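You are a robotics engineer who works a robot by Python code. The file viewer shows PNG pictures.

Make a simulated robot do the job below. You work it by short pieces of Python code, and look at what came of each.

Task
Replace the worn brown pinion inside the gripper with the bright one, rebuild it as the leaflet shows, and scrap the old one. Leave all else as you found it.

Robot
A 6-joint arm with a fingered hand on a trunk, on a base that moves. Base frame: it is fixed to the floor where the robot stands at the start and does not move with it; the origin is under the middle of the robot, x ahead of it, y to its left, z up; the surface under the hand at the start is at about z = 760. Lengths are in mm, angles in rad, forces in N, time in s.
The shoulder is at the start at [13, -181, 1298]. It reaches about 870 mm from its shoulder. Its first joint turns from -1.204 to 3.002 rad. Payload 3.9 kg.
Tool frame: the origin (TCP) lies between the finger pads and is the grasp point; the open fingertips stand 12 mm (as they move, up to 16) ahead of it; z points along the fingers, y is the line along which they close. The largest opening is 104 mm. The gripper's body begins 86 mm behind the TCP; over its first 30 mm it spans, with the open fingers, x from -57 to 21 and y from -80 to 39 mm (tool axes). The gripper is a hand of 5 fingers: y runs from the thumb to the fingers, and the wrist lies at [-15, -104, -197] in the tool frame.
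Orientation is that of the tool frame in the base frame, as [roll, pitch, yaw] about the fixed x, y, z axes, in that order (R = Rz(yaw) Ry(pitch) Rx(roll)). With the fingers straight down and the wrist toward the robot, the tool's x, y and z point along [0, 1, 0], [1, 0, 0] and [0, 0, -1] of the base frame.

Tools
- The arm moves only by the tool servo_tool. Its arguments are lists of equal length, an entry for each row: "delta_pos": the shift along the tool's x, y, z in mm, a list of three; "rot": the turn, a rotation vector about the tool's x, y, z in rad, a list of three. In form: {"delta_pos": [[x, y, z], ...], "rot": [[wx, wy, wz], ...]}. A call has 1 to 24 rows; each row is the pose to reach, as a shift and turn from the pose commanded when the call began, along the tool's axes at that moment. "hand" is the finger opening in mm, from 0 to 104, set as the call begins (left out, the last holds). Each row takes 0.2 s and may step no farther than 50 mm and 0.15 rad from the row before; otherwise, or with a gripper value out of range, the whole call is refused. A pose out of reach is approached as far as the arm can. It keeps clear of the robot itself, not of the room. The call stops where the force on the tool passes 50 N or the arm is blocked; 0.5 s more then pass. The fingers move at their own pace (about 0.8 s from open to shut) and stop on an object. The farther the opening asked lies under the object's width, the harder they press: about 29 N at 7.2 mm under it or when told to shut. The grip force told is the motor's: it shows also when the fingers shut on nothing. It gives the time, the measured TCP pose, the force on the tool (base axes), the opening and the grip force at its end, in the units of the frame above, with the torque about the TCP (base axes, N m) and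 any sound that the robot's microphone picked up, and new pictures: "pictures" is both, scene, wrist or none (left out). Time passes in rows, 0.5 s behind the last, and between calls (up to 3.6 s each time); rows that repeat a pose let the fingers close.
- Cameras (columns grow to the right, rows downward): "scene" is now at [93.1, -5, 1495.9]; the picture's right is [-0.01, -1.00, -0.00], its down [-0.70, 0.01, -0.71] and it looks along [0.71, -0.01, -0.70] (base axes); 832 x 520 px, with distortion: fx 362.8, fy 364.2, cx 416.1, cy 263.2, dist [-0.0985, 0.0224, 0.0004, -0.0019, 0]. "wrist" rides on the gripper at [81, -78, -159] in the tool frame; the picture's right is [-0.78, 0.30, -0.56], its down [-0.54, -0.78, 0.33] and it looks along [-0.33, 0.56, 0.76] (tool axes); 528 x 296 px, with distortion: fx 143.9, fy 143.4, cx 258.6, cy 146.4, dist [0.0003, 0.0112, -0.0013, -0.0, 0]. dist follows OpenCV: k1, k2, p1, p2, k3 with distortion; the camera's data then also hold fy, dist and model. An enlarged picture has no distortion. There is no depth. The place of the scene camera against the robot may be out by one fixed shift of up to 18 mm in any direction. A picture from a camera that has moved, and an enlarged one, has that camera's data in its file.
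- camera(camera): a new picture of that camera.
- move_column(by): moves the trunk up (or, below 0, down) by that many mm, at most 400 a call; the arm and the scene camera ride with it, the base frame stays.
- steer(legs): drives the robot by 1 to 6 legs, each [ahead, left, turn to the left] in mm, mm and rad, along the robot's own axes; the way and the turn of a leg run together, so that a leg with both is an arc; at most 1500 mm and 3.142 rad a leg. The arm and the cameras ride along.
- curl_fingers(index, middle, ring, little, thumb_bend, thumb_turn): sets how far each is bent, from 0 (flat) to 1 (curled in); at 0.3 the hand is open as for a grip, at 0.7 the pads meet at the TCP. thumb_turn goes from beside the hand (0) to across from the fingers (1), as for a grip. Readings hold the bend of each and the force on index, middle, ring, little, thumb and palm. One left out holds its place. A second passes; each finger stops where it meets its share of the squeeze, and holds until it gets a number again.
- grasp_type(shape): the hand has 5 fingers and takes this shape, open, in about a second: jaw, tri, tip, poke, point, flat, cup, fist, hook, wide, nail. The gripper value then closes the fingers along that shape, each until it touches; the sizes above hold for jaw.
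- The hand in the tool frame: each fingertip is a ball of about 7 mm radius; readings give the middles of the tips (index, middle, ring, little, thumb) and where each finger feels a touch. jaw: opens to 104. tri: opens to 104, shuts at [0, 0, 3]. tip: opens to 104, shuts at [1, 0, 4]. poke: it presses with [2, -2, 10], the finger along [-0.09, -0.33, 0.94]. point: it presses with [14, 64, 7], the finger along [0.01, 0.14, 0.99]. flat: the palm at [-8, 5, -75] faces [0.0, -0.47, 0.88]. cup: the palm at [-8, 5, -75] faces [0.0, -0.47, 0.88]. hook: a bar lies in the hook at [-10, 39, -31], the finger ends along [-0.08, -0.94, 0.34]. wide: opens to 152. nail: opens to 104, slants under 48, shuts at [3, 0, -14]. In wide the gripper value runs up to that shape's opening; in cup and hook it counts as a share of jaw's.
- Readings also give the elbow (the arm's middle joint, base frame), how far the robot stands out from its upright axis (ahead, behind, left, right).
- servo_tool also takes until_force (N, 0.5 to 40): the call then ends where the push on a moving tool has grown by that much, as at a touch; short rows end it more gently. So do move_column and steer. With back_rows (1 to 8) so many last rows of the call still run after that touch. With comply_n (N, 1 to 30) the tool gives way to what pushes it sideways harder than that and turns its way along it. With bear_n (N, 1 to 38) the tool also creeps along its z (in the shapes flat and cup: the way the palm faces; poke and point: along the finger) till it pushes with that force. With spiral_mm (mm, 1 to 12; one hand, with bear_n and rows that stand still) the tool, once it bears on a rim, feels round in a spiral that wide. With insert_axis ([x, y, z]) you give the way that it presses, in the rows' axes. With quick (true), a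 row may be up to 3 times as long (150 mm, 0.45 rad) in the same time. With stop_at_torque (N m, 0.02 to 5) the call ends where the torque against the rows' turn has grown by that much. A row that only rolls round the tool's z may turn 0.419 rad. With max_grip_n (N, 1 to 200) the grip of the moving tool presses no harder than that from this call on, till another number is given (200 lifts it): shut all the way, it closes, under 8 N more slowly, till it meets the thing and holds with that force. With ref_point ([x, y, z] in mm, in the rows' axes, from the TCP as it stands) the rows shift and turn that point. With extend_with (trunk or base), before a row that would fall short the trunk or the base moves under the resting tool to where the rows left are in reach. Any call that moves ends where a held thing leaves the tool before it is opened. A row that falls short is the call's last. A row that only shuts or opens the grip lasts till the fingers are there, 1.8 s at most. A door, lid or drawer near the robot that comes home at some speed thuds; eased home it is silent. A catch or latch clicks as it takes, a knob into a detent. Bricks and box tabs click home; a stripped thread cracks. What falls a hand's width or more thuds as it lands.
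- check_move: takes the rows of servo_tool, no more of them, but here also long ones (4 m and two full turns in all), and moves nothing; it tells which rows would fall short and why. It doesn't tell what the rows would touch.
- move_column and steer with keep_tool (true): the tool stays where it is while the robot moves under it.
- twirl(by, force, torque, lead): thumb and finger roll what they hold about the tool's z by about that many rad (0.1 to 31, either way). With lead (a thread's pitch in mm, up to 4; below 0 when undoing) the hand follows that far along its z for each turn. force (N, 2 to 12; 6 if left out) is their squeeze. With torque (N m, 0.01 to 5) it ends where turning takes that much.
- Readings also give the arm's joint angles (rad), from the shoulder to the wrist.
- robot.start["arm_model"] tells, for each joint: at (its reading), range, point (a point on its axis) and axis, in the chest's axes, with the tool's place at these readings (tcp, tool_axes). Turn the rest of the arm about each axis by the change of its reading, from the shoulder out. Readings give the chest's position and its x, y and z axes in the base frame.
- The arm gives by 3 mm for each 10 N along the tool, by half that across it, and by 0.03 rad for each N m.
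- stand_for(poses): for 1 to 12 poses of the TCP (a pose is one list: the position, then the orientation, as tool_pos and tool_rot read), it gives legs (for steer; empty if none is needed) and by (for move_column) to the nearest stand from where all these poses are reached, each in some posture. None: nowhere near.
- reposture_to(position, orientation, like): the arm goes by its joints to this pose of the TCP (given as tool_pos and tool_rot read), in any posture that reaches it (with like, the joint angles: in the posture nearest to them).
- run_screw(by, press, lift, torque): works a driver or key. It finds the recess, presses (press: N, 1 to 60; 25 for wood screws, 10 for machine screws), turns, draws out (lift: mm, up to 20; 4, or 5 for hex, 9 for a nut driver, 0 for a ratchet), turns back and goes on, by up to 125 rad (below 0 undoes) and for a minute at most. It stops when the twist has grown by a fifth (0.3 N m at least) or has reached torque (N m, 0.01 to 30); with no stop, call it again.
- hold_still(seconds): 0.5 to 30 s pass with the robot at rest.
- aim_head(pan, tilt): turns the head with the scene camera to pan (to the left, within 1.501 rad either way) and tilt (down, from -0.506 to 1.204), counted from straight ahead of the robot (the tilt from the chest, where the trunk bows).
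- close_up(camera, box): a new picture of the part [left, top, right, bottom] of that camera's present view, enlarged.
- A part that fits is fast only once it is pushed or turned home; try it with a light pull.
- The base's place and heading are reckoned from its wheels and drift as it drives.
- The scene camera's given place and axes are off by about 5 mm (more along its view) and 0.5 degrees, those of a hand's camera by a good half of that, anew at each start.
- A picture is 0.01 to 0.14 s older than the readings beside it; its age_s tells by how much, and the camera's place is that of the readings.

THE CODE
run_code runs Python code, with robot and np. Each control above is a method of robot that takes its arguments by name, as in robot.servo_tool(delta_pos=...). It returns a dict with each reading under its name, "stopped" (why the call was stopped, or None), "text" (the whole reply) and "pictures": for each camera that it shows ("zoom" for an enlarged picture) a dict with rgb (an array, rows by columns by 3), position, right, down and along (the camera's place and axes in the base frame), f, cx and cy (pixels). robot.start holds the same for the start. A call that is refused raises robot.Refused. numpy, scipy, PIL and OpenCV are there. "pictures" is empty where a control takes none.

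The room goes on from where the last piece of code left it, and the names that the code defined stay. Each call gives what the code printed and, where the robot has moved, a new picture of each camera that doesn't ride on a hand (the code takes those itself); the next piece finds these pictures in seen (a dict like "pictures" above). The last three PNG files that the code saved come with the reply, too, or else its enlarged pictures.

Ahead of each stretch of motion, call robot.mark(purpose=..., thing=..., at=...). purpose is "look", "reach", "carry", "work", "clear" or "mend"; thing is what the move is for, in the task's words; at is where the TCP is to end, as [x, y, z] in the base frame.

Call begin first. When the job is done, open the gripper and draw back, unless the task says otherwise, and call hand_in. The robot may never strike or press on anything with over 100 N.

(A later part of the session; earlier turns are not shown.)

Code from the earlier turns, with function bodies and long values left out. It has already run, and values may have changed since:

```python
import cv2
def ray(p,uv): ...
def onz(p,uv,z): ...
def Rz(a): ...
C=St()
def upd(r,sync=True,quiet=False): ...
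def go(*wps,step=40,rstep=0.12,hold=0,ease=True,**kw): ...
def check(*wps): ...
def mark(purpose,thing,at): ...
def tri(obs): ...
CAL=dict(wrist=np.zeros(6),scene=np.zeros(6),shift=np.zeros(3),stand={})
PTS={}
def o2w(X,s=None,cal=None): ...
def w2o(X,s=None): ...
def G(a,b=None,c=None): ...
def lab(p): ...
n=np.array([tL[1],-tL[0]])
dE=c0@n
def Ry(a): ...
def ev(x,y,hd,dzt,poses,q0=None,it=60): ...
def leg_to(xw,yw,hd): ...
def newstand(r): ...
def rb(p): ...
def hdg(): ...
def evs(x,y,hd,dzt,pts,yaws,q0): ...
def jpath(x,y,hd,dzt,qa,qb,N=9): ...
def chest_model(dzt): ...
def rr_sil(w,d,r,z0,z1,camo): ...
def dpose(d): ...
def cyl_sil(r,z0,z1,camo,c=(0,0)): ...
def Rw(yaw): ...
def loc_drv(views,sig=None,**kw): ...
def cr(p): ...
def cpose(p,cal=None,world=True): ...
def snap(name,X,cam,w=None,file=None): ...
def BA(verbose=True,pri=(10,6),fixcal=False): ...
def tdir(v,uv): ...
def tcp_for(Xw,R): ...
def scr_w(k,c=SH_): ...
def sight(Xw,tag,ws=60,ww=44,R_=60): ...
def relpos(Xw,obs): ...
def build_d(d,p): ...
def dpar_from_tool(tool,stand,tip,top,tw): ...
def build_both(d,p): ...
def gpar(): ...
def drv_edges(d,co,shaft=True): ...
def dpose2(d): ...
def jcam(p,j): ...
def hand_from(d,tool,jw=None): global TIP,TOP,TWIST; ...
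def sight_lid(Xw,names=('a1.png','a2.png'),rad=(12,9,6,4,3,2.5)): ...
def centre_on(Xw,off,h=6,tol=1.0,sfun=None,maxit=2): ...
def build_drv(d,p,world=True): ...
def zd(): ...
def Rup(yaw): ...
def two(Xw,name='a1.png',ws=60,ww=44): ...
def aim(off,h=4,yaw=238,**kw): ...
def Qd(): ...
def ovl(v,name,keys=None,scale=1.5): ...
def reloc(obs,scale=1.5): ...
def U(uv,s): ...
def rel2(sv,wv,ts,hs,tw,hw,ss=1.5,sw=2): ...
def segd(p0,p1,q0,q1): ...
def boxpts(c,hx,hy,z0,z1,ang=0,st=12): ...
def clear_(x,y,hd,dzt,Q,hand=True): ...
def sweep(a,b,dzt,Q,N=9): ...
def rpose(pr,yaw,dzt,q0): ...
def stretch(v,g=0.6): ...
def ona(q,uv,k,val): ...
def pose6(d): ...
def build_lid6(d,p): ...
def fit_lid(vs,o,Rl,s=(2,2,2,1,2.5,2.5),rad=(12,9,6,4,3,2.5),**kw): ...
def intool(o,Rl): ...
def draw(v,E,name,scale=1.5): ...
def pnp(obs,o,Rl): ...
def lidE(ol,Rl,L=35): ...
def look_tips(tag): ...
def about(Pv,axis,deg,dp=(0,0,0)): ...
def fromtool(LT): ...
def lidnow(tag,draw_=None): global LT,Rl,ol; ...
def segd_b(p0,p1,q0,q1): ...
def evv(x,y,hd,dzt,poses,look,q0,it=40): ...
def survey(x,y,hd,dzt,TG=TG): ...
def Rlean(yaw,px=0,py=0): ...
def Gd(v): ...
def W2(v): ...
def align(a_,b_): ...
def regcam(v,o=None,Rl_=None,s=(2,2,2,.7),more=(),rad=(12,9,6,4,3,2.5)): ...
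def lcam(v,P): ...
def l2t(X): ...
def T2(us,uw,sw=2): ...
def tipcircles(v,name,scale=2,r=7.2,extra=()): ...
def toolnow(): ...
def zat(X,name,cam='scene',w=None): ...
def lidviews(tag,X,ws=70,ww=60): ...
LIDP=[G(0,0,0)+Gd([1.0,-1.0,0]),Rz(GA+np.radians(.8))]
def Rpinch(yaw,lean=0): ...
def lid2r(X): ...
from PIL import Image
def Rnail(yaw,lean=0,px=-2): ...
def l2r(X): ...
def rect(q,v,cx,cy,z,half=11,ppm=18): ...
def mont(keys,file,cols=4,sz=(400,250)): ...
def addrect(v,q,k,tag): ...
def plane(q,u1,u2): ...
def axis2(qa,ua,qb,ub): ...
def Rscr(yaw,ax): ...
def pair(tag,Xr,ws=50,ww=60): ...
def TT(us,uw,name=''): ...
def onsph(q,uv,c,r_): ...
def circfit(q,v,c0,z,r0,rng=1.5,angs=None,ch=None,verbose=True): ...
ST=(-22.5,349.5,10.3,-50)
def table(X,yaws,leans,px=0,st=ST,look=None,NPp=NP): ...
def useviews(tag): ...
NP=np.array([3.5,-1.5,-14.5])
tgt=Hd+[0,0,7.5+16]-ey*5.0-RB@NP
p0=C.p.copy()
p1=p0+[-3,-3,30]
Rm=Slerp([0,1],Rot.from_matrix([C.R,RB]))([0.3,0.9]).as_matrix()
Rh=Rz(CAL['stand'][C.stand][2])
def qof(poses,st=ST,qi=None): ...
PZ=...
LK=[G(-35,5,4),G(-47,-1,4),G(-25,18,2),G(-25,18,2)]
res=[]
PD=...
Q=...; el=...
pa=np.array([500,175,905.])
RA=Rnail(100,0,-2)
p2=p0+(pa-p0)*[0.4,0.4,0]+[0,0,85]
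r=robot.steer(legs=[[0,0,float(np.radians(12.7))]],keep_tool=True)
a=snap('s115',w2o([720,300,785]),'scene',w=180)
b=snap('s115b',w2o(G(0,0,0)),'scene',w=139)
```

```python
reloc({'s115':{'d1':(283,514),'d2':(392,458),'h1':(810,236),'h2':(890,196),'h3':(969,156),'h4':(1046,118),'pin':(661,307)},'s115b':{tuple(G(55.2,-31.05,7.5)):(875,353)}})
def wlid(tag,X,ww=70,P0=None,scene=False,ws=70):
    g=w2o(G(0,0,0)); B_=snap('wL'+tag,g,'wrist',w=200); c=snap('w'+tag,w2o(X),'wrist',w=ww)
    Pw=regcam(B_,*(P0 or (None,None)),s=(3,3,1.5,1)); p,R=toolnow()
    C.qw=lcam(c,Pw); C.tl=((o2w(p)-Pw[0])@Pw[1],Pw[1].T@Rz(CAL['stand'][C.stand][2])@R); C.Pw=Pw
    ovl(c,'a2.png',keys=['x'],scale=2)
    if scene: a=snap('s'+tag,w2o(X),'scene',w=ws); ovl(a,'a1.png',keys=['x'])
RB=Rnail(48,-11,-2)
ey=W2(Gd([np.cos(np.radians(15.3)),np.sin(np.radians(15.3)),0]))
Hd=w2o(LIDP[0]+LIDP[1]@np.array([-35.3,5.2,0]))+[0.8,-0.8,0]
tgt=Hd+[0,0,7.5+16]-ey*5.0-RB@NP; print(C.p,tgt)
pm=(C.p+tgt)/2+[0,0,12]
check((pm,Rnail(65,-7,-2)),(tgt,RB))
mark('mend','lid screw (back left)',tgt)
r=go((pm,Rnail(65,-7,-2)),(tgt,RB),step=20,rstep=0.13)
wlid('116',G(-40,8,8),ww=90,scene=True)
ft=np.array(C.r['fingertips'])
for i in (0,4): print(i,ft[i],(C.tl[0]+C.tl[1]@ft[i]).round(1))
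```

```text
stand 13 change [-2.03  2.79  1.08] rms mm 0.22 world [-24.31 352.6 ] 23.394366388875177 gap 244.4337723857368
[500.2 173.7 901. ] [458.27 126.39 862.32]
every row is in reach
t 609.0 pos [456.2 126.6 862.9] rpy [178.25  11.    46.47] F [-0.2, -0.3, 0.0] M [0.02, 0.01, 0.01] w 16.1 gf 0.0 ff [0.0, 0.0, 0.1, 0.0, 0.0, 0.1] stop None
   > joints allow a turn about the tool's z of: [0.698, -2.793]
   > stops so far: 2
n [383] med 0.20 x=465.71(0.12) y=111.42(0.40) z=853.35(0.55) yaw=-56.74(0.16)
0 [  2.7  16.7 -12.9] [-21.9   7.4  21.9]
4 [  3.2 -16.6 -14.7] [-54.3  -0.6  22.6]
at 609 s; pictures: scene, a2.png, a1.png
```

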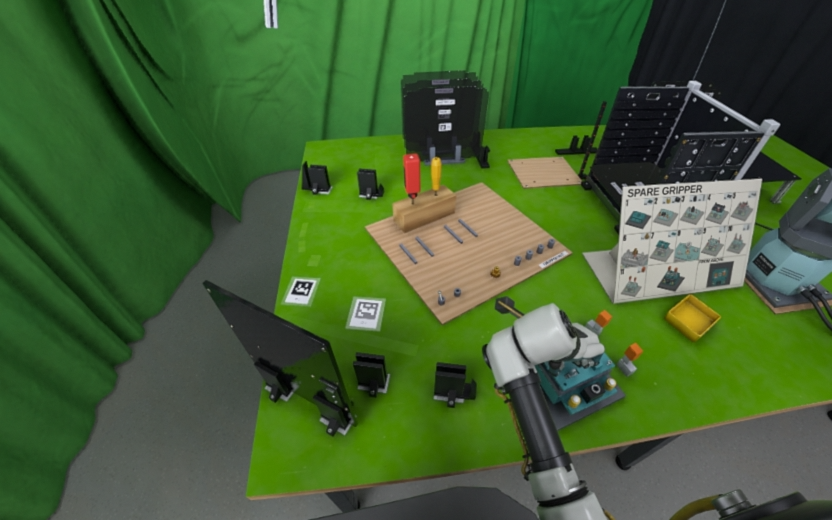

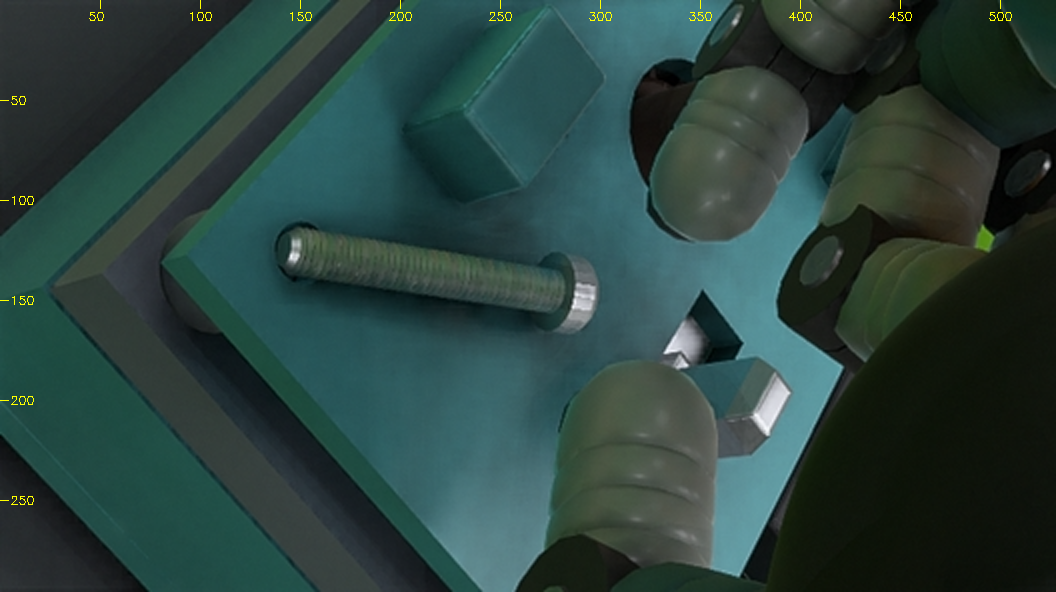

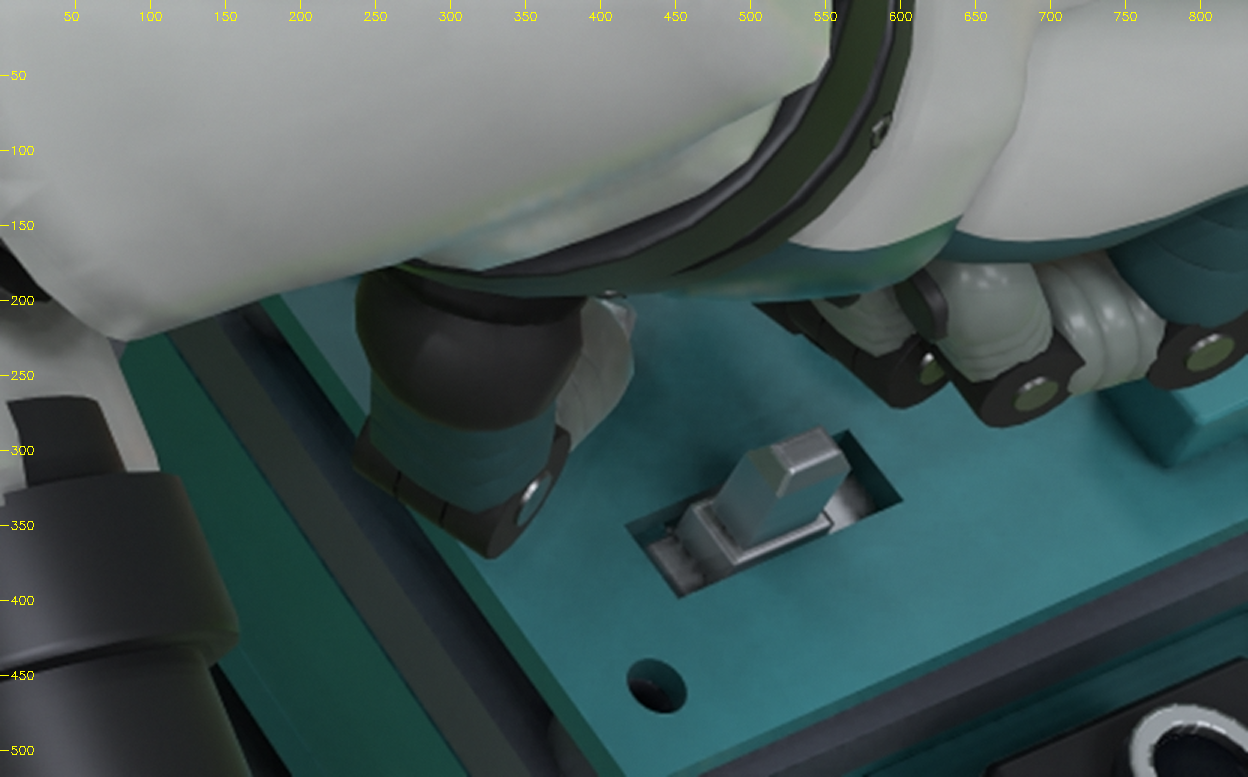

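```python
def WZ(uv,c,name=''):
    X=onz(C.qw,U(uv,2),c); print(name,X.round(1),'tool',l2t(X).round(1)); return X
Hh=WZ((568,293),4.5,'head'); Tt=WZ((288,250),2.5,'tip'); WZ((556,292),4.5,'under'); WZ((540,253),4.5)
WZ((404,129),0,'lug base'); WZ((466,202),0,'lug base'); WZ((523,186),11,'lug top'); WZ((773,400),19,'post top')
print(C.tl[1].round(3),C.tl[0]+C.tl[1]@NP)
def fingers_lid(tl,op=16.5):
    P={'ball':(3,16.5,-13),'dip':(4,32,-20),'midlow':(-15,2.8,-24.2),'thumb':(3.2,-16.6,-14.7)}
    return {k:(tl[0]+tl[1]@np.array(v)).round(1).tolist() for k,v in P.items()}
print(fingers_lid(C.tl))
```

```text
head [-34.8   4.3   4.5] tool [6.3 2.9 3.7]
tip [-57.9  32.8   2.5] tool [ 39.6 -11.8  -1.1]
under [-36.1   5.6   4.5] tool [8.  2.1 3.4]
 [-34.4  10.2   4.5] tool [11.9  4.9  2.7]
lug base [-35.2  30.9   0. ] tool [32.6  9.5  3.4]
lug base [-34.8  19.5   0. ] tool [21.6  6.9  5.5]
lug top [-35.5  20.   11. ] tool [20.2  6.5 -5.5]
post top [-32.3 -17.8  19. ] tool [-18.   -0.1  -6.4]
[[-0.25  0.96  0.08]
 [ 0.95  0.26 -0.18]
 [-0.19  0.03 -0.98]] [-39.77   3.63  22.8 ]
{'ball': [-22.2, 7.6, 22.0], 'dip': [-8.0, 13.9, 29.1], 'midlow': [-31.7, -11.1, 36.0], 'thumb': [-54.3, -0.6, 22.6]}
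at 609 s; pictures: none, as the robot has not moved
```

```python
def lidaxes(): return Rz(-CAL['stand'][C.stand][2])@C.Pw[1]
RL=lidaxes(); cur=C.tl[0]+C.tl[1]@NP
def rel_l(X): return C.p+RL@(np.array(X,float)-cur)
w1=rel_l((-39.8,3.6,10.8)); w2=rel_l((-48.0,-2.1,10.0)); w3=rel_l((-48.0,-2.1,5.5))
check((w1,),(w2,),(w3,))
mark('reach','lid screw (back left)',w3)
r=go((w1,),(w2,),(w3,),step=2.8,until_force=2.0,ease=False)
wlid('117',G(-45,5,6),ww=80,P0=C.Pw,scene=True)
print(fingers_lid(C.tl),C.tl[0]+C.tl[1]@NP,C.r['fingertips'])
```

```text
every row is in reach
t 611.7 pos [449.8 131.  848.1] rpy [178.25  11.    46.47] F [-0.3, -0.2, 0.4] M [0.02, 0.01, -0.01] w 16.3 gf 0.1 ff [0.5, 0.0, 0.0, 0.0, 0.0, 0.0] stop stopped in row 10: the force on the tool changed by as much as was asked; the commanded pose now lies on the row's line, as far along as the tool got
   > touch: [[5.6, 10.9, -7.1], -, -, -, -]
   > joints allow a turn about the tool's z of: [0.873, -2.793]
   > stops so far: 2
   > stopped in row 10: the force on the tool changed by as much as was asked; the commanded pose now lies on the row's line, as far along as the tool got
n [346] med 0.19 x=465.52(0.15) y=111.01(0.45) z=852.83(0.52) yaw=-56.65(0.16)
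{'ball': [-28.6, 3.4, 6.3], 'dip': [-14.5, 9.7, 13.5], 'midlow': [-38.1, -15.3, 20.3], 'thumb': [-60.7, -4.8, 7.0]} [-46.2   -0.58   7.17] [[2.8, 16.0, -13.7], [-8.1, -3.0, -47.2], [-25.2, -6.4, -56.2], [-35.6, -7.3, -61.6], [3.2, -16.6, -14.7]]
at 612 s; pictures: scene, a2.png, a1.png
```

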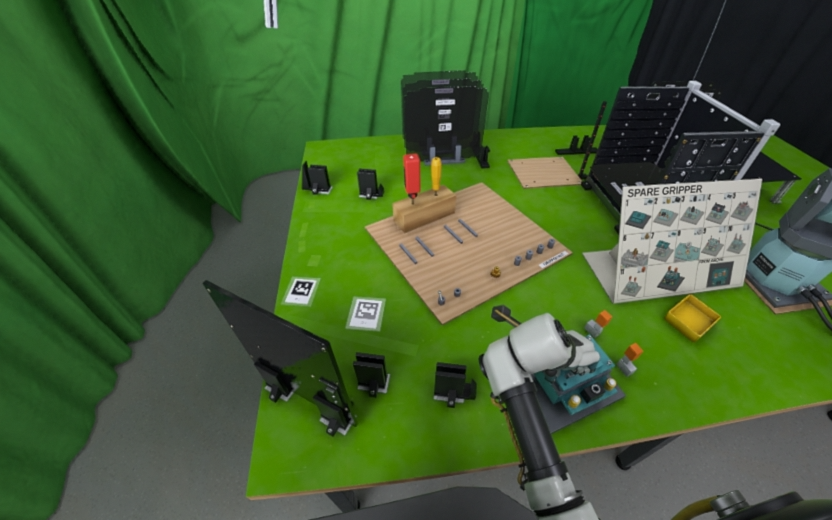

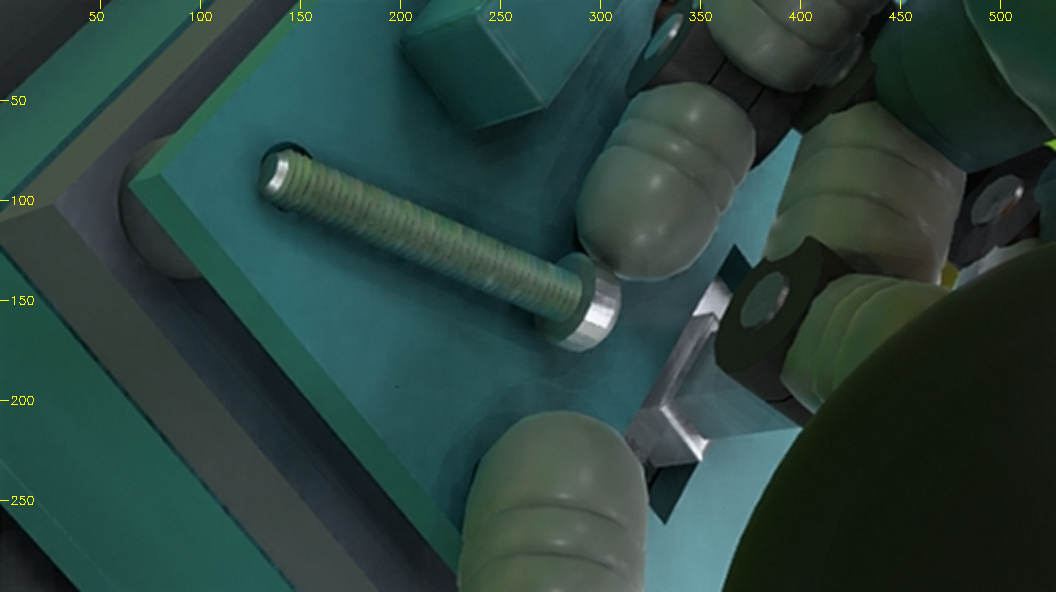

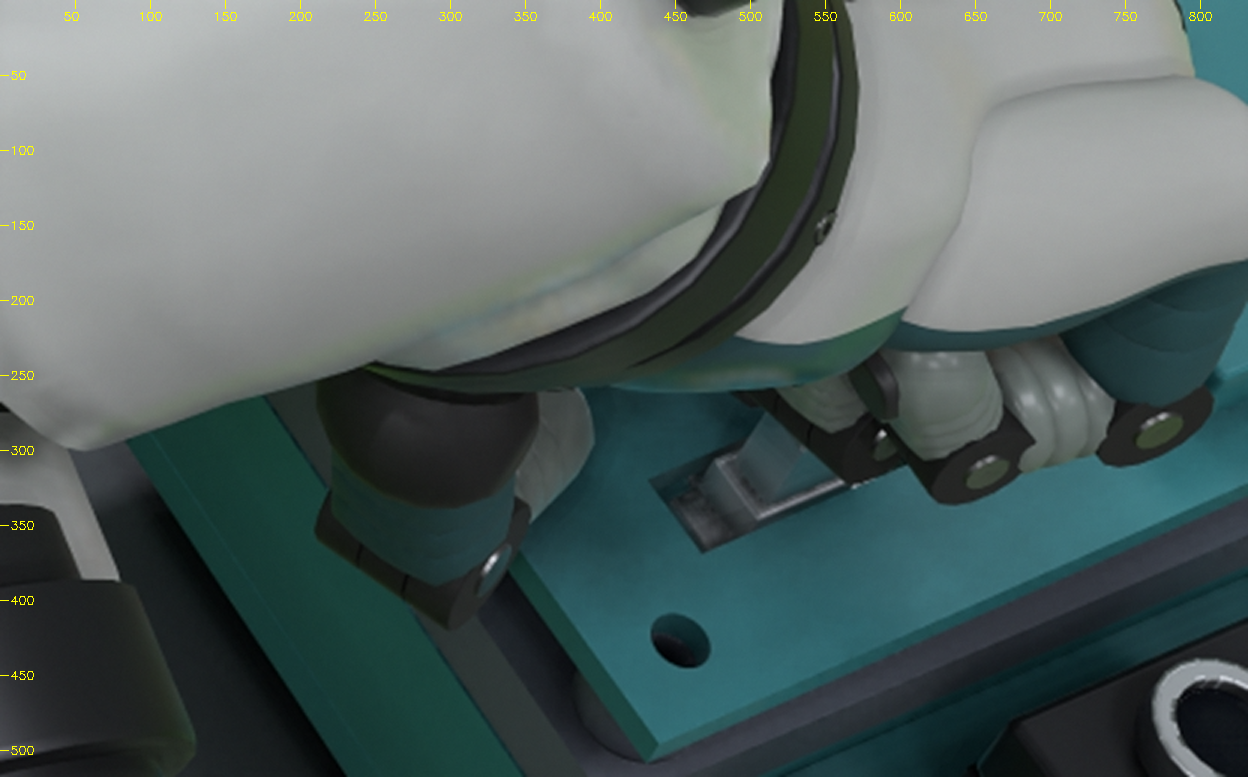

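```python
Hh=WZ((580,303),4.5,'head'); Tt=WZ((272,174),2.5,'tip'); WZ((567,297),4.5,'under')
print(np.degrees(np.arctan2(*(Hh-Tt)[1::-1])), np.degrees(np.arctan2(C.tl[1][1,1],C.tl[1][0,1])))
Lr=np.linalg.norm((Hh-Tt)[:2])
for an in (-65,-68,-71,-74):
    X=np.r_[Tt[:2]+Lr*np.array([np.cos(np.radians(an)),np.sin(np.radians(an))]),4.5]; print(an,X.round(1),l2t(X).round(1))
```

```text
head [-41.    1.3   4.5] tool [  4.5   3.9 -11.8]
tip [-58.2  33.1   2.5] tool [ 39.4  -4.4 -16.8]
under [-41.9   2.9   4.5] tool [  6.2   3.5 -12.2]
-61.581124076412344 15.25668028518464
-65 [-43.    0.4   4.5] [  4.1   1.8 -11.8]
-68 [-44.7  -0.4   4.5] [  3.8  -0.1 -11.8]
-71 [-46.5  -1.    4.5] [  3.6  -2.  -11.8]
-74 [-48.3  -1.6   4.5] [  3.5  -3.9 -11.9]
at 612 s; pictures: none, as the robot has not moved
```

```python
r=go((C.p+C.R@[0,-1.0,0],),hold=5,hand=0,max_grip_n=6,bear_n=2.5)
wlid('118',G(-47,5,6),ww=70,P0=C.Pw)
print(fingers_lid(C.tl),C.tl[0]+C.tl[1]@NP,C.r['fingertips'])
```

```text
t 614.3 pos [449.8 132.5 847.7] rpy [178.3   10.89  46.47] F [0.4, -0.6, 1.7] M [-0.05, -0.02, -0.01] w 4.9 gf 6.0 ff [5.5, 0.1, 0.1, 0.0, 4.3, 0.1] stop None
   > mean force: [0.3, -0.32, 2.68]
   > touch: [[4.9, 3.9, -11.2], -, -, -, [2.9, -6.0, -13.3]]
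   > joints allow a turn about the tool's z of: [0.873, -2.793]
   > stops so far: 2
n [352] med 0.17 x=464.53(0.15) y=111.25(0.46) z=852.65(0.53) yaw=-56.70(0.16)
{'ball': [-30.0, 3.2, 5.6], 'dip': [-15.9, 9.4, 12.8], 'midlow': [-39.6, -15.5, 19.6], 'thumb': [-62.1, -5.0, 6.3]} [-47.64  -0.82   6.47] [[3.8, 6.8, -14.8], [-8.3, -2.5, -58.6], [-25.1, -4.7, -65.9], [-37.2, -5.6, -70.6], [2.8, -10.8, -16.5]]
at 614 s; pictures: scene, a2.png
```

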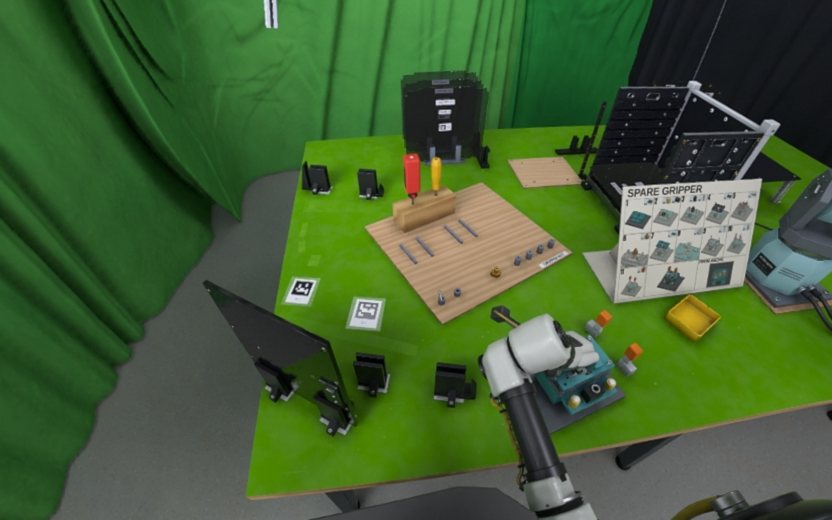

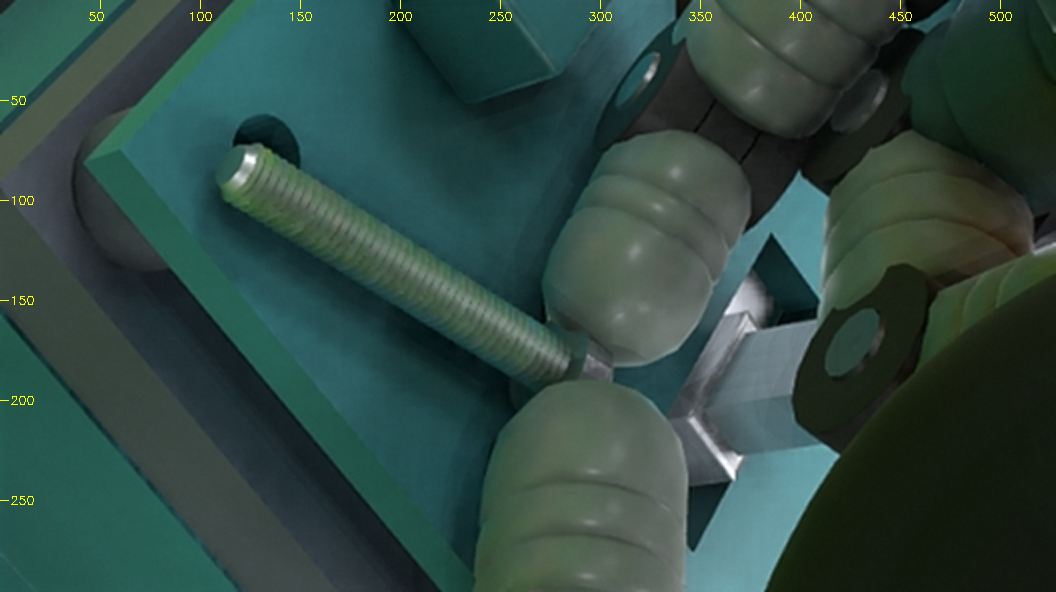

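```python
def tip_in_tool(uv,head=(3.5,-2,-11.5),L=36.3,far=True,q=None):
    q=q or C.qw; o,v=ray(q,U(uv,2)); ot=l2t(o); vt=v@C.tl[1]; c=np.array(head,float); b=vt@(ot-c); D=b*b-((ot-c)@(ot-c)-L*L)
    s=np.sqrt(max(D,0)); out=[ot+vt*(-b+k*s) for k in (-1,1)]; print('tip cands',[x.round(1).tolist() for x in out],[(C.tl[0]+C.tl[1]@x).round(1).tolist() for x in out]); return out
c2=tip_in_tool((238,168))
for c in (2.5,4.5,6.5): WZ((238,168),c)
```

```text
tip cands [[39.2, -4.6, -17.3], [31.6, 8.9, 8.7]] [[-59.8, 32.8, 2.4], [-42.8, 24.5, -21.3]]
 [-59.9  32.8   2.5] tool [ 39.3  -4.7 -17.5]
 [-61.4  33.5   4.5] tool [ 39.9  -5.8 -19.7]
 [-62.8  34.2   6.5] tool [ 40.6  -7.  -21.9]
at 614 s; pictures: none, as the robot has not moved
```

```python
HEAD=np.array([3.5,-2,-11.5]); STIP=c2[0].copy()
RL=lidaxes(); p_now,R_now=C.p.copy(),C.R.copy()
def lpose(Xl,pt,R):   # put tool point pt at lid point Xl with orientation R (relative to the last wrist registration)
    curp=C.tl[0]; return (C.ref[0]+lidaxes()@(np.array(Xl,float)-curp)-R@pt,R)
C.ref=(C.p.copy(),C.R.copy())
RK=Rnail(42,-51,0)
w1=lpose((-47.5,-2,20),HEAD,Rnail(48,-13,-2)); w2=lpose((-42,-5,32),HEAD,Rnail(46,-24,-1)); w3=lpose((-27,-13,34),HEAD,Rnail(43,-44,0)); w4=lpose((-25,14,6.5),STIP,RK)
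for w_ in (w1,w2,w3,w4): print(((w_[0]+w_[1]@STIP-C.ref[0])@RL+C.tl[0]).round(1),((w_[0]+w_[1]@HEAD-C.ref[0])@RL+C.tl[0]).round(1))
t=check(w1,w2,w3,w4)
if 'every row' in t:
    mark('carry','lid screw (back left)',w4[0])
    r=go(w1,w2,w3,w4,step=9,rstep=0.11)
    wlid('119',G(-25,10,12),ww=70,P0=C.Pw)
    a=snap('sL119',w2o(G(0,0,0)),'scene',w=139); b=snap('s119',w2o(G(-25,5,14)),'scene',w=70); ovl(b,'a1.png',keys=['x'])
    print(C.r['fingertips'])
```

```text
[-59.4  32.2  17.5] [-47.5  -2.   20. ]
[-52.3  28.6  22.7] [-42.  -5.  32.]
[-34.6  15.9  13.4] [-27. -13.  34.]
[-25.   14.    6.5] [-18.4 -12.3  30.6]
every row is in reach
t 617.0 pos [449.4  98.5 878.5] rpy [179.56  51.05  39.53] F [-0.3, 0.6, 0.0] M [0.0, -0.05, -0.04] w 0.0 gf 5.2 ff [0.1, 0.0, 0.0, 0.1, 0.0, 0.1] stop stopped in row 9: the held thing left the tool; the commanded pose is now the measured one
   > joints allow a turn about the tool's z of: [0.175, -1.047]
   > stops so far: 2
   > stopped in row 9: the held thing left the tool; the commanded pose is now the measured one
n [564] med 0.40 x=464.65(0.21) y=112.60(0.39) z=853.60(0.21) yaw=-56.57(0.17)
[[3.6, 4.9, -13.3], [-7.6, -3.6, -46.4], [-25.3, -7.7, -55.1], [-37.0, -8.7, -61.6], [3.2, -7.4, -14.2]]
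at 617 s; pictures: scene, a2.png, a1.png
```

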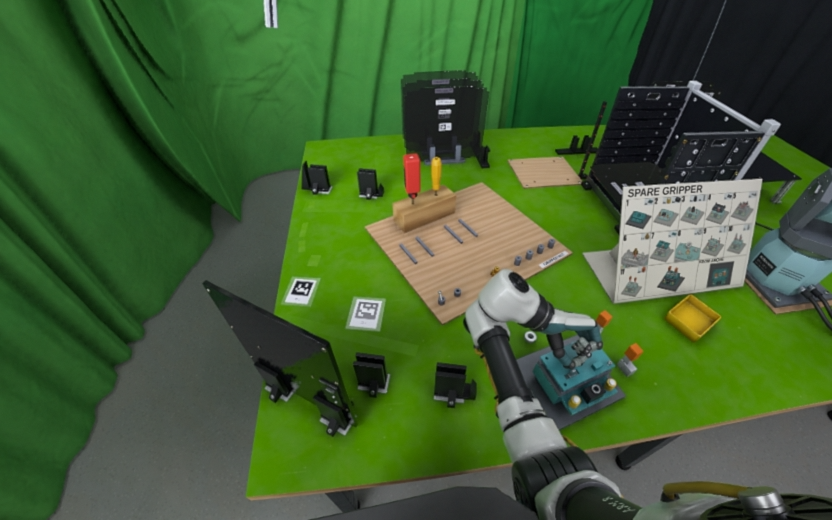

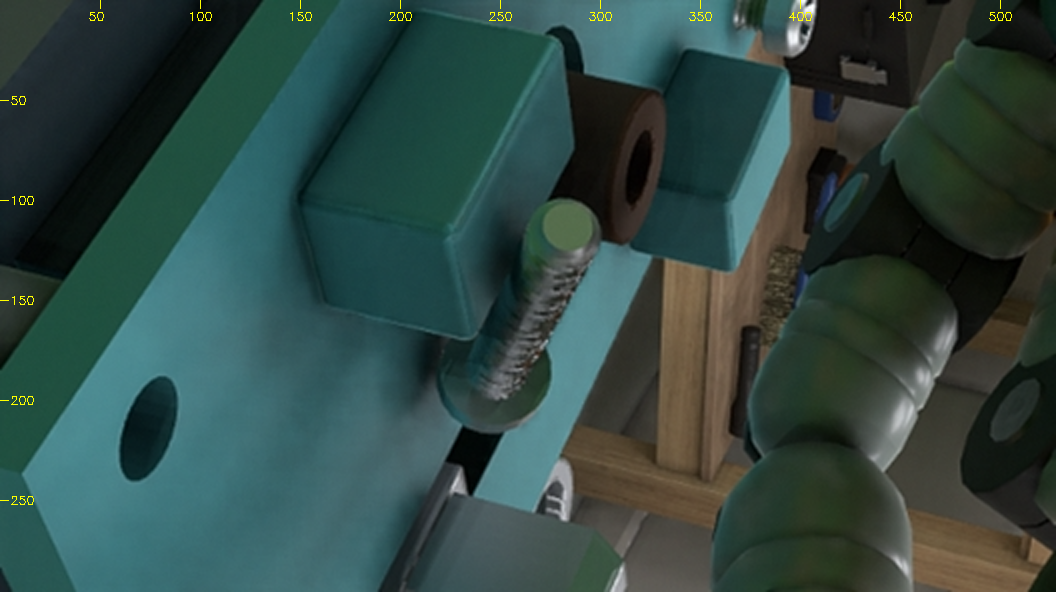

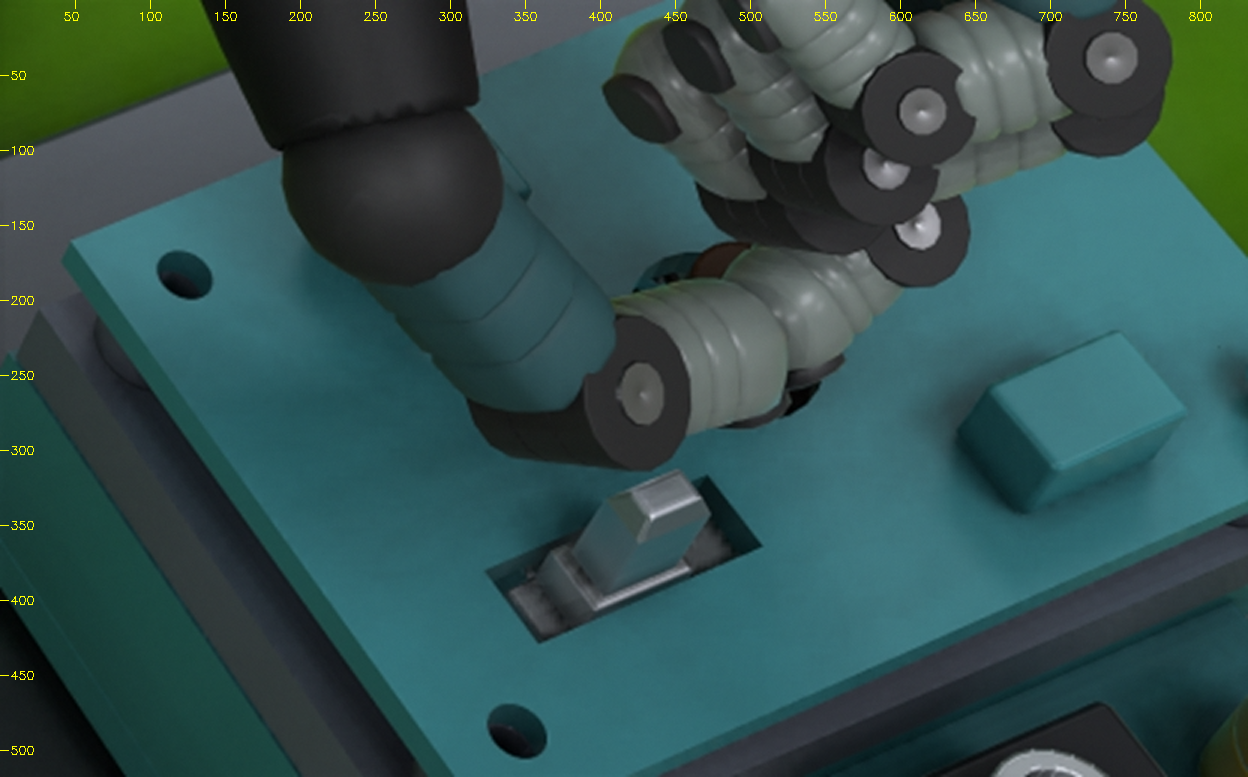

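```python
c=snap('w119z',w2o(G(-30,14,8)),'wrist',w=45); qz=lcam(c,C.Pw)
Image.fromarray(cv2.resize(stretch(c,0.7),None,fx=2,fy=2,interpolation=cv2.INTER_CUBIC)).save('a2.png')
print(C.qw['position'])
for c_ in (3.5,4.5,5.5): WZ((494,376),c_,'head under')
for c_ in (14,16,18,20,22): WZ((567,227),c_,'tip')
WZ((299,200),0,'lug base'); WZ((324,303),0,'lug base'); WZ((449,232),11,'lugtop'); WZ((472,340),11,'lugtop'); WZ((148,428),0,'hole')
for nm,uv,d in (('head',((438,372),(551,380)),9),('tip',((524,236),(600,240)),5)):
    o,v1=ray(C.qw,U(uv[0],2)); o,v2=ray(C.qw,U(uv[1],2)); ang=np.arccos(v1@v2); v=(v1+v2)/np.linalg.norm(v1+v2); print(nm,d/ang,o+v*d/ang)
```

```text
[-117.71  138.46   62.6 ]
head under [-19.9  -7.    3.5] tool [27.5 -2.5  0.8]
head under [-21.5  -4.5   4.5] tool [28.4 -3.7 -1.9]
head under [-23.2  -2.1   5.5] tool [29.3 -5.  -4.7]
tip [-23.4  19.3  14. ] tool [ 36.1  -2.2 -26.5]
tip [-27.3  24.2  16. ] tool [ 37.9  -5.3 -32. ]
tip [-31.2  29.1  18. ] tool [ 39.8  -8.4 -37.4]
tip [-35.   34.1  20. ] tool [ 41.6 -11.6 -42.9]
tip [-38.9  39.   22. ] tool [ 43.5 -14.7 -48.4]
lug base [-34.8  30.    0. ] tool [ 54.6 -12.  -27.1]
lug base [-35.   19.2   0. ] tool [ 47.9 -13.8 -18.9]
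lugtop [-34.6  30.1  11. ] tool [ 46.1 -11.7 -34.1]
lugtop [-34.3  18.2  11. ] tool [ 38.6 -13.2 -25. ]
hole [-55.   30.6   0. ] tool [ 56.7 -31.9 -30. ]
head 175.90410560734696 [-24.66   0.15   6.46]
tip 143.65316258452683 [-33.42  30.74  18.69]
at 617 s; pictures: a2.png
```

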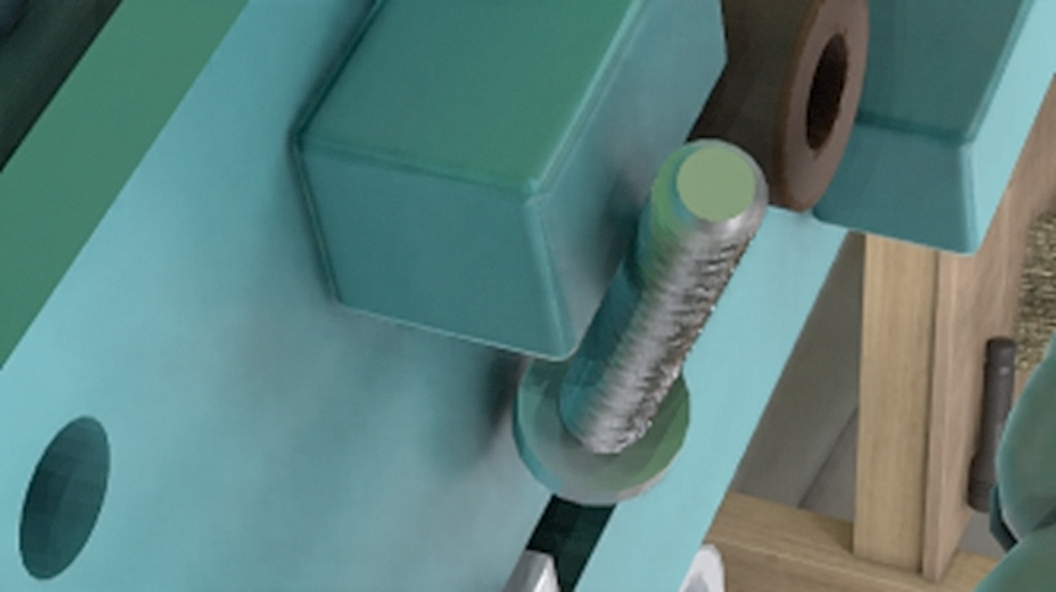

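```python
Q119=(C.qw,qz)
C.ref=(C.p.copy(),C.R.copy())
RB=Rnail(48,14,-6)
w1=lpose((-22,-4,34),NP,Rnail(45,-20,-3)); w2=lpose((-25,4,25),NP,RB)
t=check(w1,w2)
if 'every row' in t:
    mark('mend','lid screw (back left)',w2[0])
    r=go(w1,w2,step=10,rstep=0.14,hand=14)
    wlid('120',G(-27,10,10),ww=70,P0=C.Pw,scene=True)
    print(fingers_lid(C.tl),C.tl[0]+C.tl[1]@NP,C.r['fingertips'])
```

```text
every row is in reach
t 619.6 pos [469.2 119.2 865.4] rpy [174.01 -13.98  46.07] F [-1.0, -0.6, -0.3] M [0.02, -0.01, -0.02] w 15.0 gf 0.0 ff [0.0, 0.0, 0.0, 0.1, 0.1, 0.0] stop None
   > joints allow a turn about the tool's z of: [1.047, -1.571]
   > stops so far: 2
n [275] med 0.12 x=463.82(0.21) y=112.18(0.22) z=852.51(0.68) yaw=-56.69(0.17)
{'ball': [-7.9, 8.5, 26.1], 'dip': [6.5, 11.0, 34.7], 'midlow': [-17.3, -14.4, 31.1], 'thumb': [-40.1, 0.8, 24.3]} [-25.58   4.51  25.78] [[3.1, 13.5, -14.1], [-7.6, -3.6, -46.4], [-25.3, -7.7, -55.1], [-35.5, -8.8, -61.7], [3.7, -14.5, -15.1]]
at 620 s; pictures: scene, a2.png, a1.png
```

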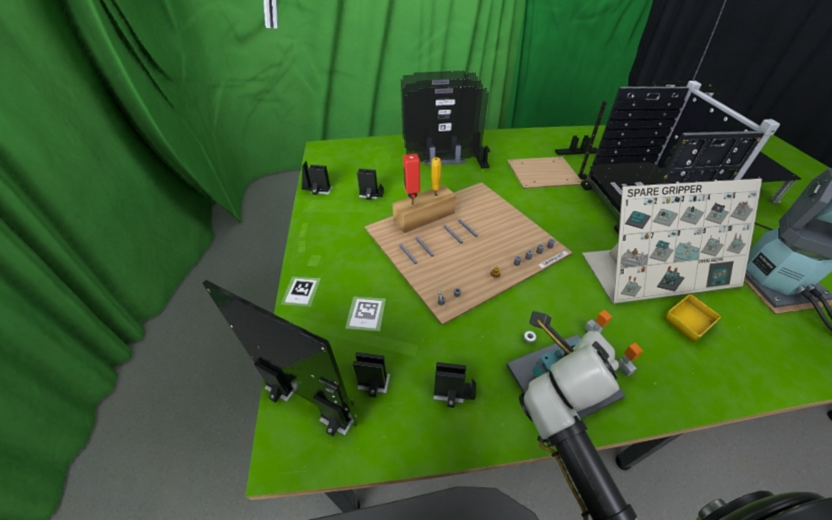

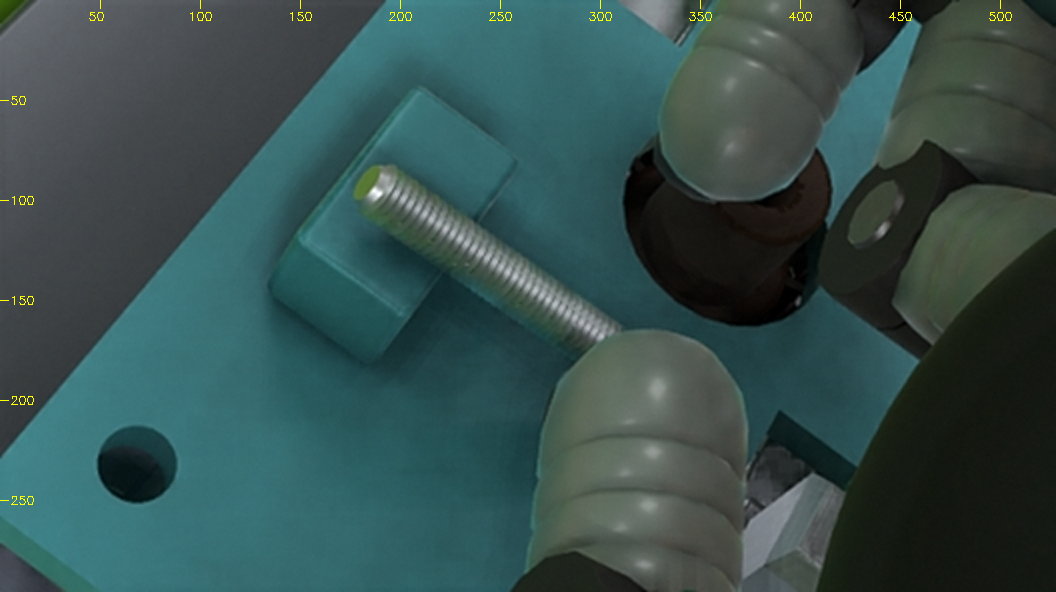

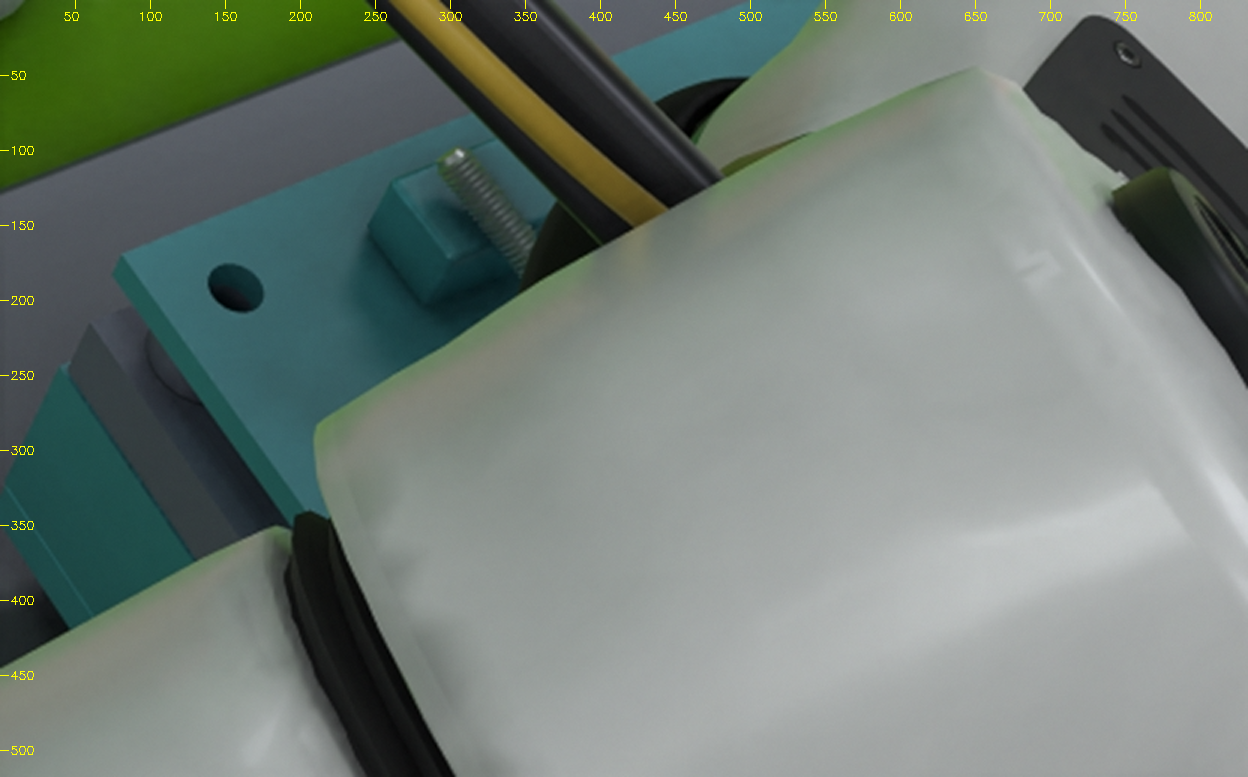

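```python
qa=Q119[0]
Xt,e=tri([(qa,U((567,227),2)),(C.qw,U((368,185),2))]); print('tip',Xt.round(1),e)
dl=np.cross(plane(qa,U((567,227),2),U((494,376),2)),plane(C.qw,U((368,185),2),U((600,341),2))); dl/=np.linalg.norm(dl); dl*=np.sign(dl[1]); print(dl.round(3))
# head underside: where the first view's ray meets the second view's plane
n2=plane(C.qw,U((368,185),2),U((600,341),2)); o,v=ray(qa,U((494,376),2)); Xu=o+v*((C.qw['position']-o)@n2)/(v@n2); print('under',Xu.round(1),np.linalg.norm(Xu-Xt))
for s in (26,27,33,35): print(s,(Xt-s*dl).round(1))
print('elev',np.degrees(np.arcsin(dl[2])),'az',np.degrees(np.arctan2(dl[1],dl[0])),'in tool',(dl@C.tl[1]).round(3))
WZ((136,464),0,'hole'); WZ((404,317),11,'lug');WZ((518,162),11,'lug')
```

```text
tip [-31.6  29.4  18. ] 0.1986019518476817
[-0.26  0.9   0.36]
under [-22.6  -3.    5.1] 36.044354191340446
26 [-24.9   6.1   8.7]
27 [-24.7   5.2   8.3]
33 [-23.1  -0.2   6.2]
35 [-22.6  -2.    5.5]
elev 21.061291211658816 az 105.99815273626204 in tool [ 0.99 -0.01 -0.12]
hole [-55.4  31.1   0. ] tool [ 29.4 -27.1  16. ]
lug [-35.9  20.4  11. ] tool [17.3 -9.4  3.5]
lug [-16.6  20.2  11. ] tool [12.5  9.2  4.2]
at 620 s; pictures: none, as the robot has not moved
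```

```python
C.ref=(C.p.copy(),C.R.copy())
RB=Rnail(51,15,-6)
SH=np.array([3.5,-1.5,-11.7])     # where the shank's axis should pass in the tool
Xp=Xt-27.0*dl; print(Xp)
w1=lpose(Xp+[0,0,7],SH,RB); w2=lpose(Xp,SH,RB)
mark('reach','lid screw (back left)',w2[0])
r=go(w1,w2,step=3.5,until_force=2.0)
wlid('121',G(-27,10,10),ww=70,P0=C.Pw)
print(fingers_lid(C.tl),l2t(Xp),dl@C.tl[1],C.r['fingertips'])
```

```text
[-24.65   5.19   8.34]
t 621.5 pos [469.6 117.7 850.9] rpy [173.95 -15.18  48.99] F [-0.4, 0.2, 1.7] M [-0.06, -0.02, -0.01] w 14.1 gf 0.1 ff [1.5, 0.0, 0.0, 0.0, 0.1, 0.1] stop stopped in row 6: the force on the tool changed by as much as was asked; the commanded pose now lies on the row's line, as far along as the tool got
   > touch: [[-2.1, 17.8, -9.9], -, -, -, -]
   > joints allow a turn about the tool's z of: [1.222, -1.396]
   > stops so far: 2
   > stopped in row 6: the force on the tool changed by as much as was asked; the commanded pose now lies on the row's line, as far along as the tool got
n [259] med 0.11 x=465.16(0.25) y=110.52(0.21) z=852.04(0.69) yaw=-56.68(0.17)
{'ball': [-7.1, 8.6, 12.6], 'dip': [7.2, 11.7, 21.2], 'midlow': [-15.3, -14.8, 17.2], 'thumb': [-38.9, -0.7, 10.9]} [  3.81  -1.61 -10.27] [ 0.99  0.03 -0.1 ] [[3.1, 13.5, -14.1], [-7.6, -3.6, -46.4], [-25.3, -7.7, -55.1], [-35.5, -8.8, -61.7], [3.7, -14.5, -15.1]]
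at 622 s; pictures: scene, a2.png
```

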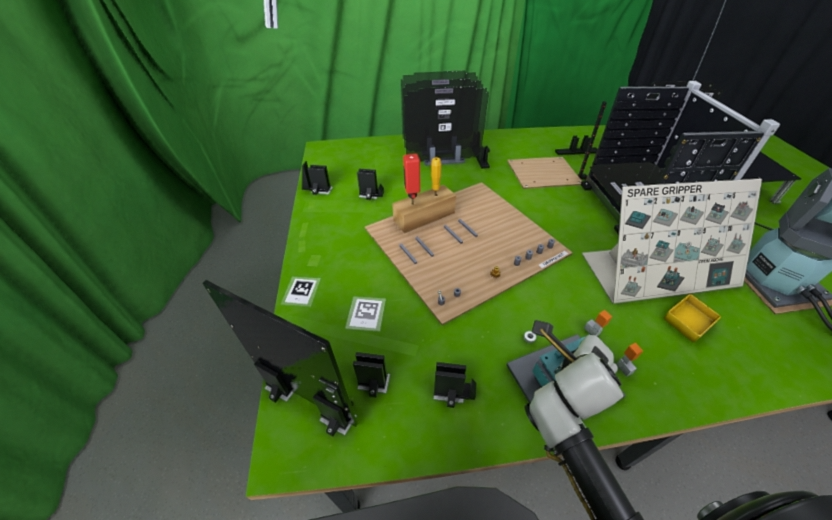

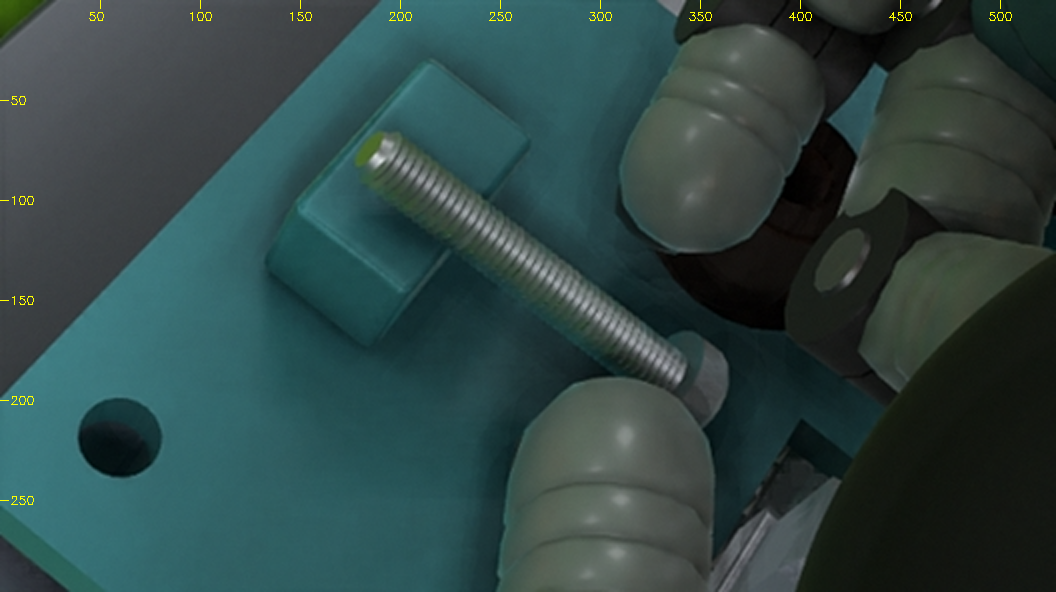

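```python
Pv=C.p+C.R@np.array([3,18,-10.]); w_=about(Pv,C.R[:,0],-4.5,dp=C.R@np.array([0.8,0,-0.2]))
Rl_=C.tl[1]@(C.R.T@w_[1]); pl=C.tl[0]+C.tl[1]@(C.R.T@(w_[0]-C.p)); print((Xp-pl)@Rl_, fingers_lid((pl,Rl_)))
r=go(w_,step=3)
r=go((C.p,),hold=4,hand=0,max_grip_n=6)
wlid('122',G(-27,10,10),ww=70,P0=C.Pw)
print(fingers_lid(C.tl),l2t(Xp),dl@C.tl[1],C.r['fingertips'])
```

```text
[  3.01  -1.55 -11.61] {'ball': [-7.6, 9.2, 12.8], 'dip': [6.2, 11.9, 22.5], 'midlow': [-16.6, -14.1, 16.4], 'thumb': [-39.3, 0.7, 8.7]}
t 622.3 pos [470.5 117.5 851. ] rpy [169.48 -14.84  49.39] F [-0.3, 1.0, -0.3] M [-0.01, 0.04, -0.02] w 14.9 gf 0.2 ff [0.5, 0.1, 0.0, 0.0, 0.0, 0.1] stop None
   > touch: [[-2.9, 19.0, -9.6], -, -, -, -]
   > joints allow a turn about the tool's z of: [1.222, -1.571]
   > stops so far: 2
t 624.9 pos [470.5 117.5 851.3] rpy [169.42 -14.95  49.39] F [-0.7, 0.0, 0.9] M [-0.02, -0.03, -0.04] w 0.3 gf 6.5 ff [5.0, 0.1, 0.0, 0.0, 4.6, 0.1] stop None
   > mean force: [-0.04, -0.16, 0.07]
   > touch: [[2.6, -1.2, -10.0], -, -, -, [3.5, -3.6, -11.3]]
   > joints allow a turn about the tool's z of: [1.222, -1.571]
   > stops so far: 2
n [255] med 0.13 x=464.86(0.33) y=110.64(0.28) z=852.70(0.83) yaw=-56.73(0.17)
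{'ball': [-7.6, 9.0, 13.3], 'dip': [6.1, 11.8, 23.0], 'midlow': [-16.4, -14.4, 16.9], 'thumb': [-39.3, 0.2, 9.2]} [  3.27  -1.53 -10.99] [ 0.99  0.05 -0.1 ] [[4.2, 5.3, -12.8], [-8.8, -2.2, -57.6], [-24.4, -4.3, -65.1], [-37.2, -5.2, -70.7], [2.6, -9.1, -15.9]]
at 625 s; pictures: scene, a2.png
```

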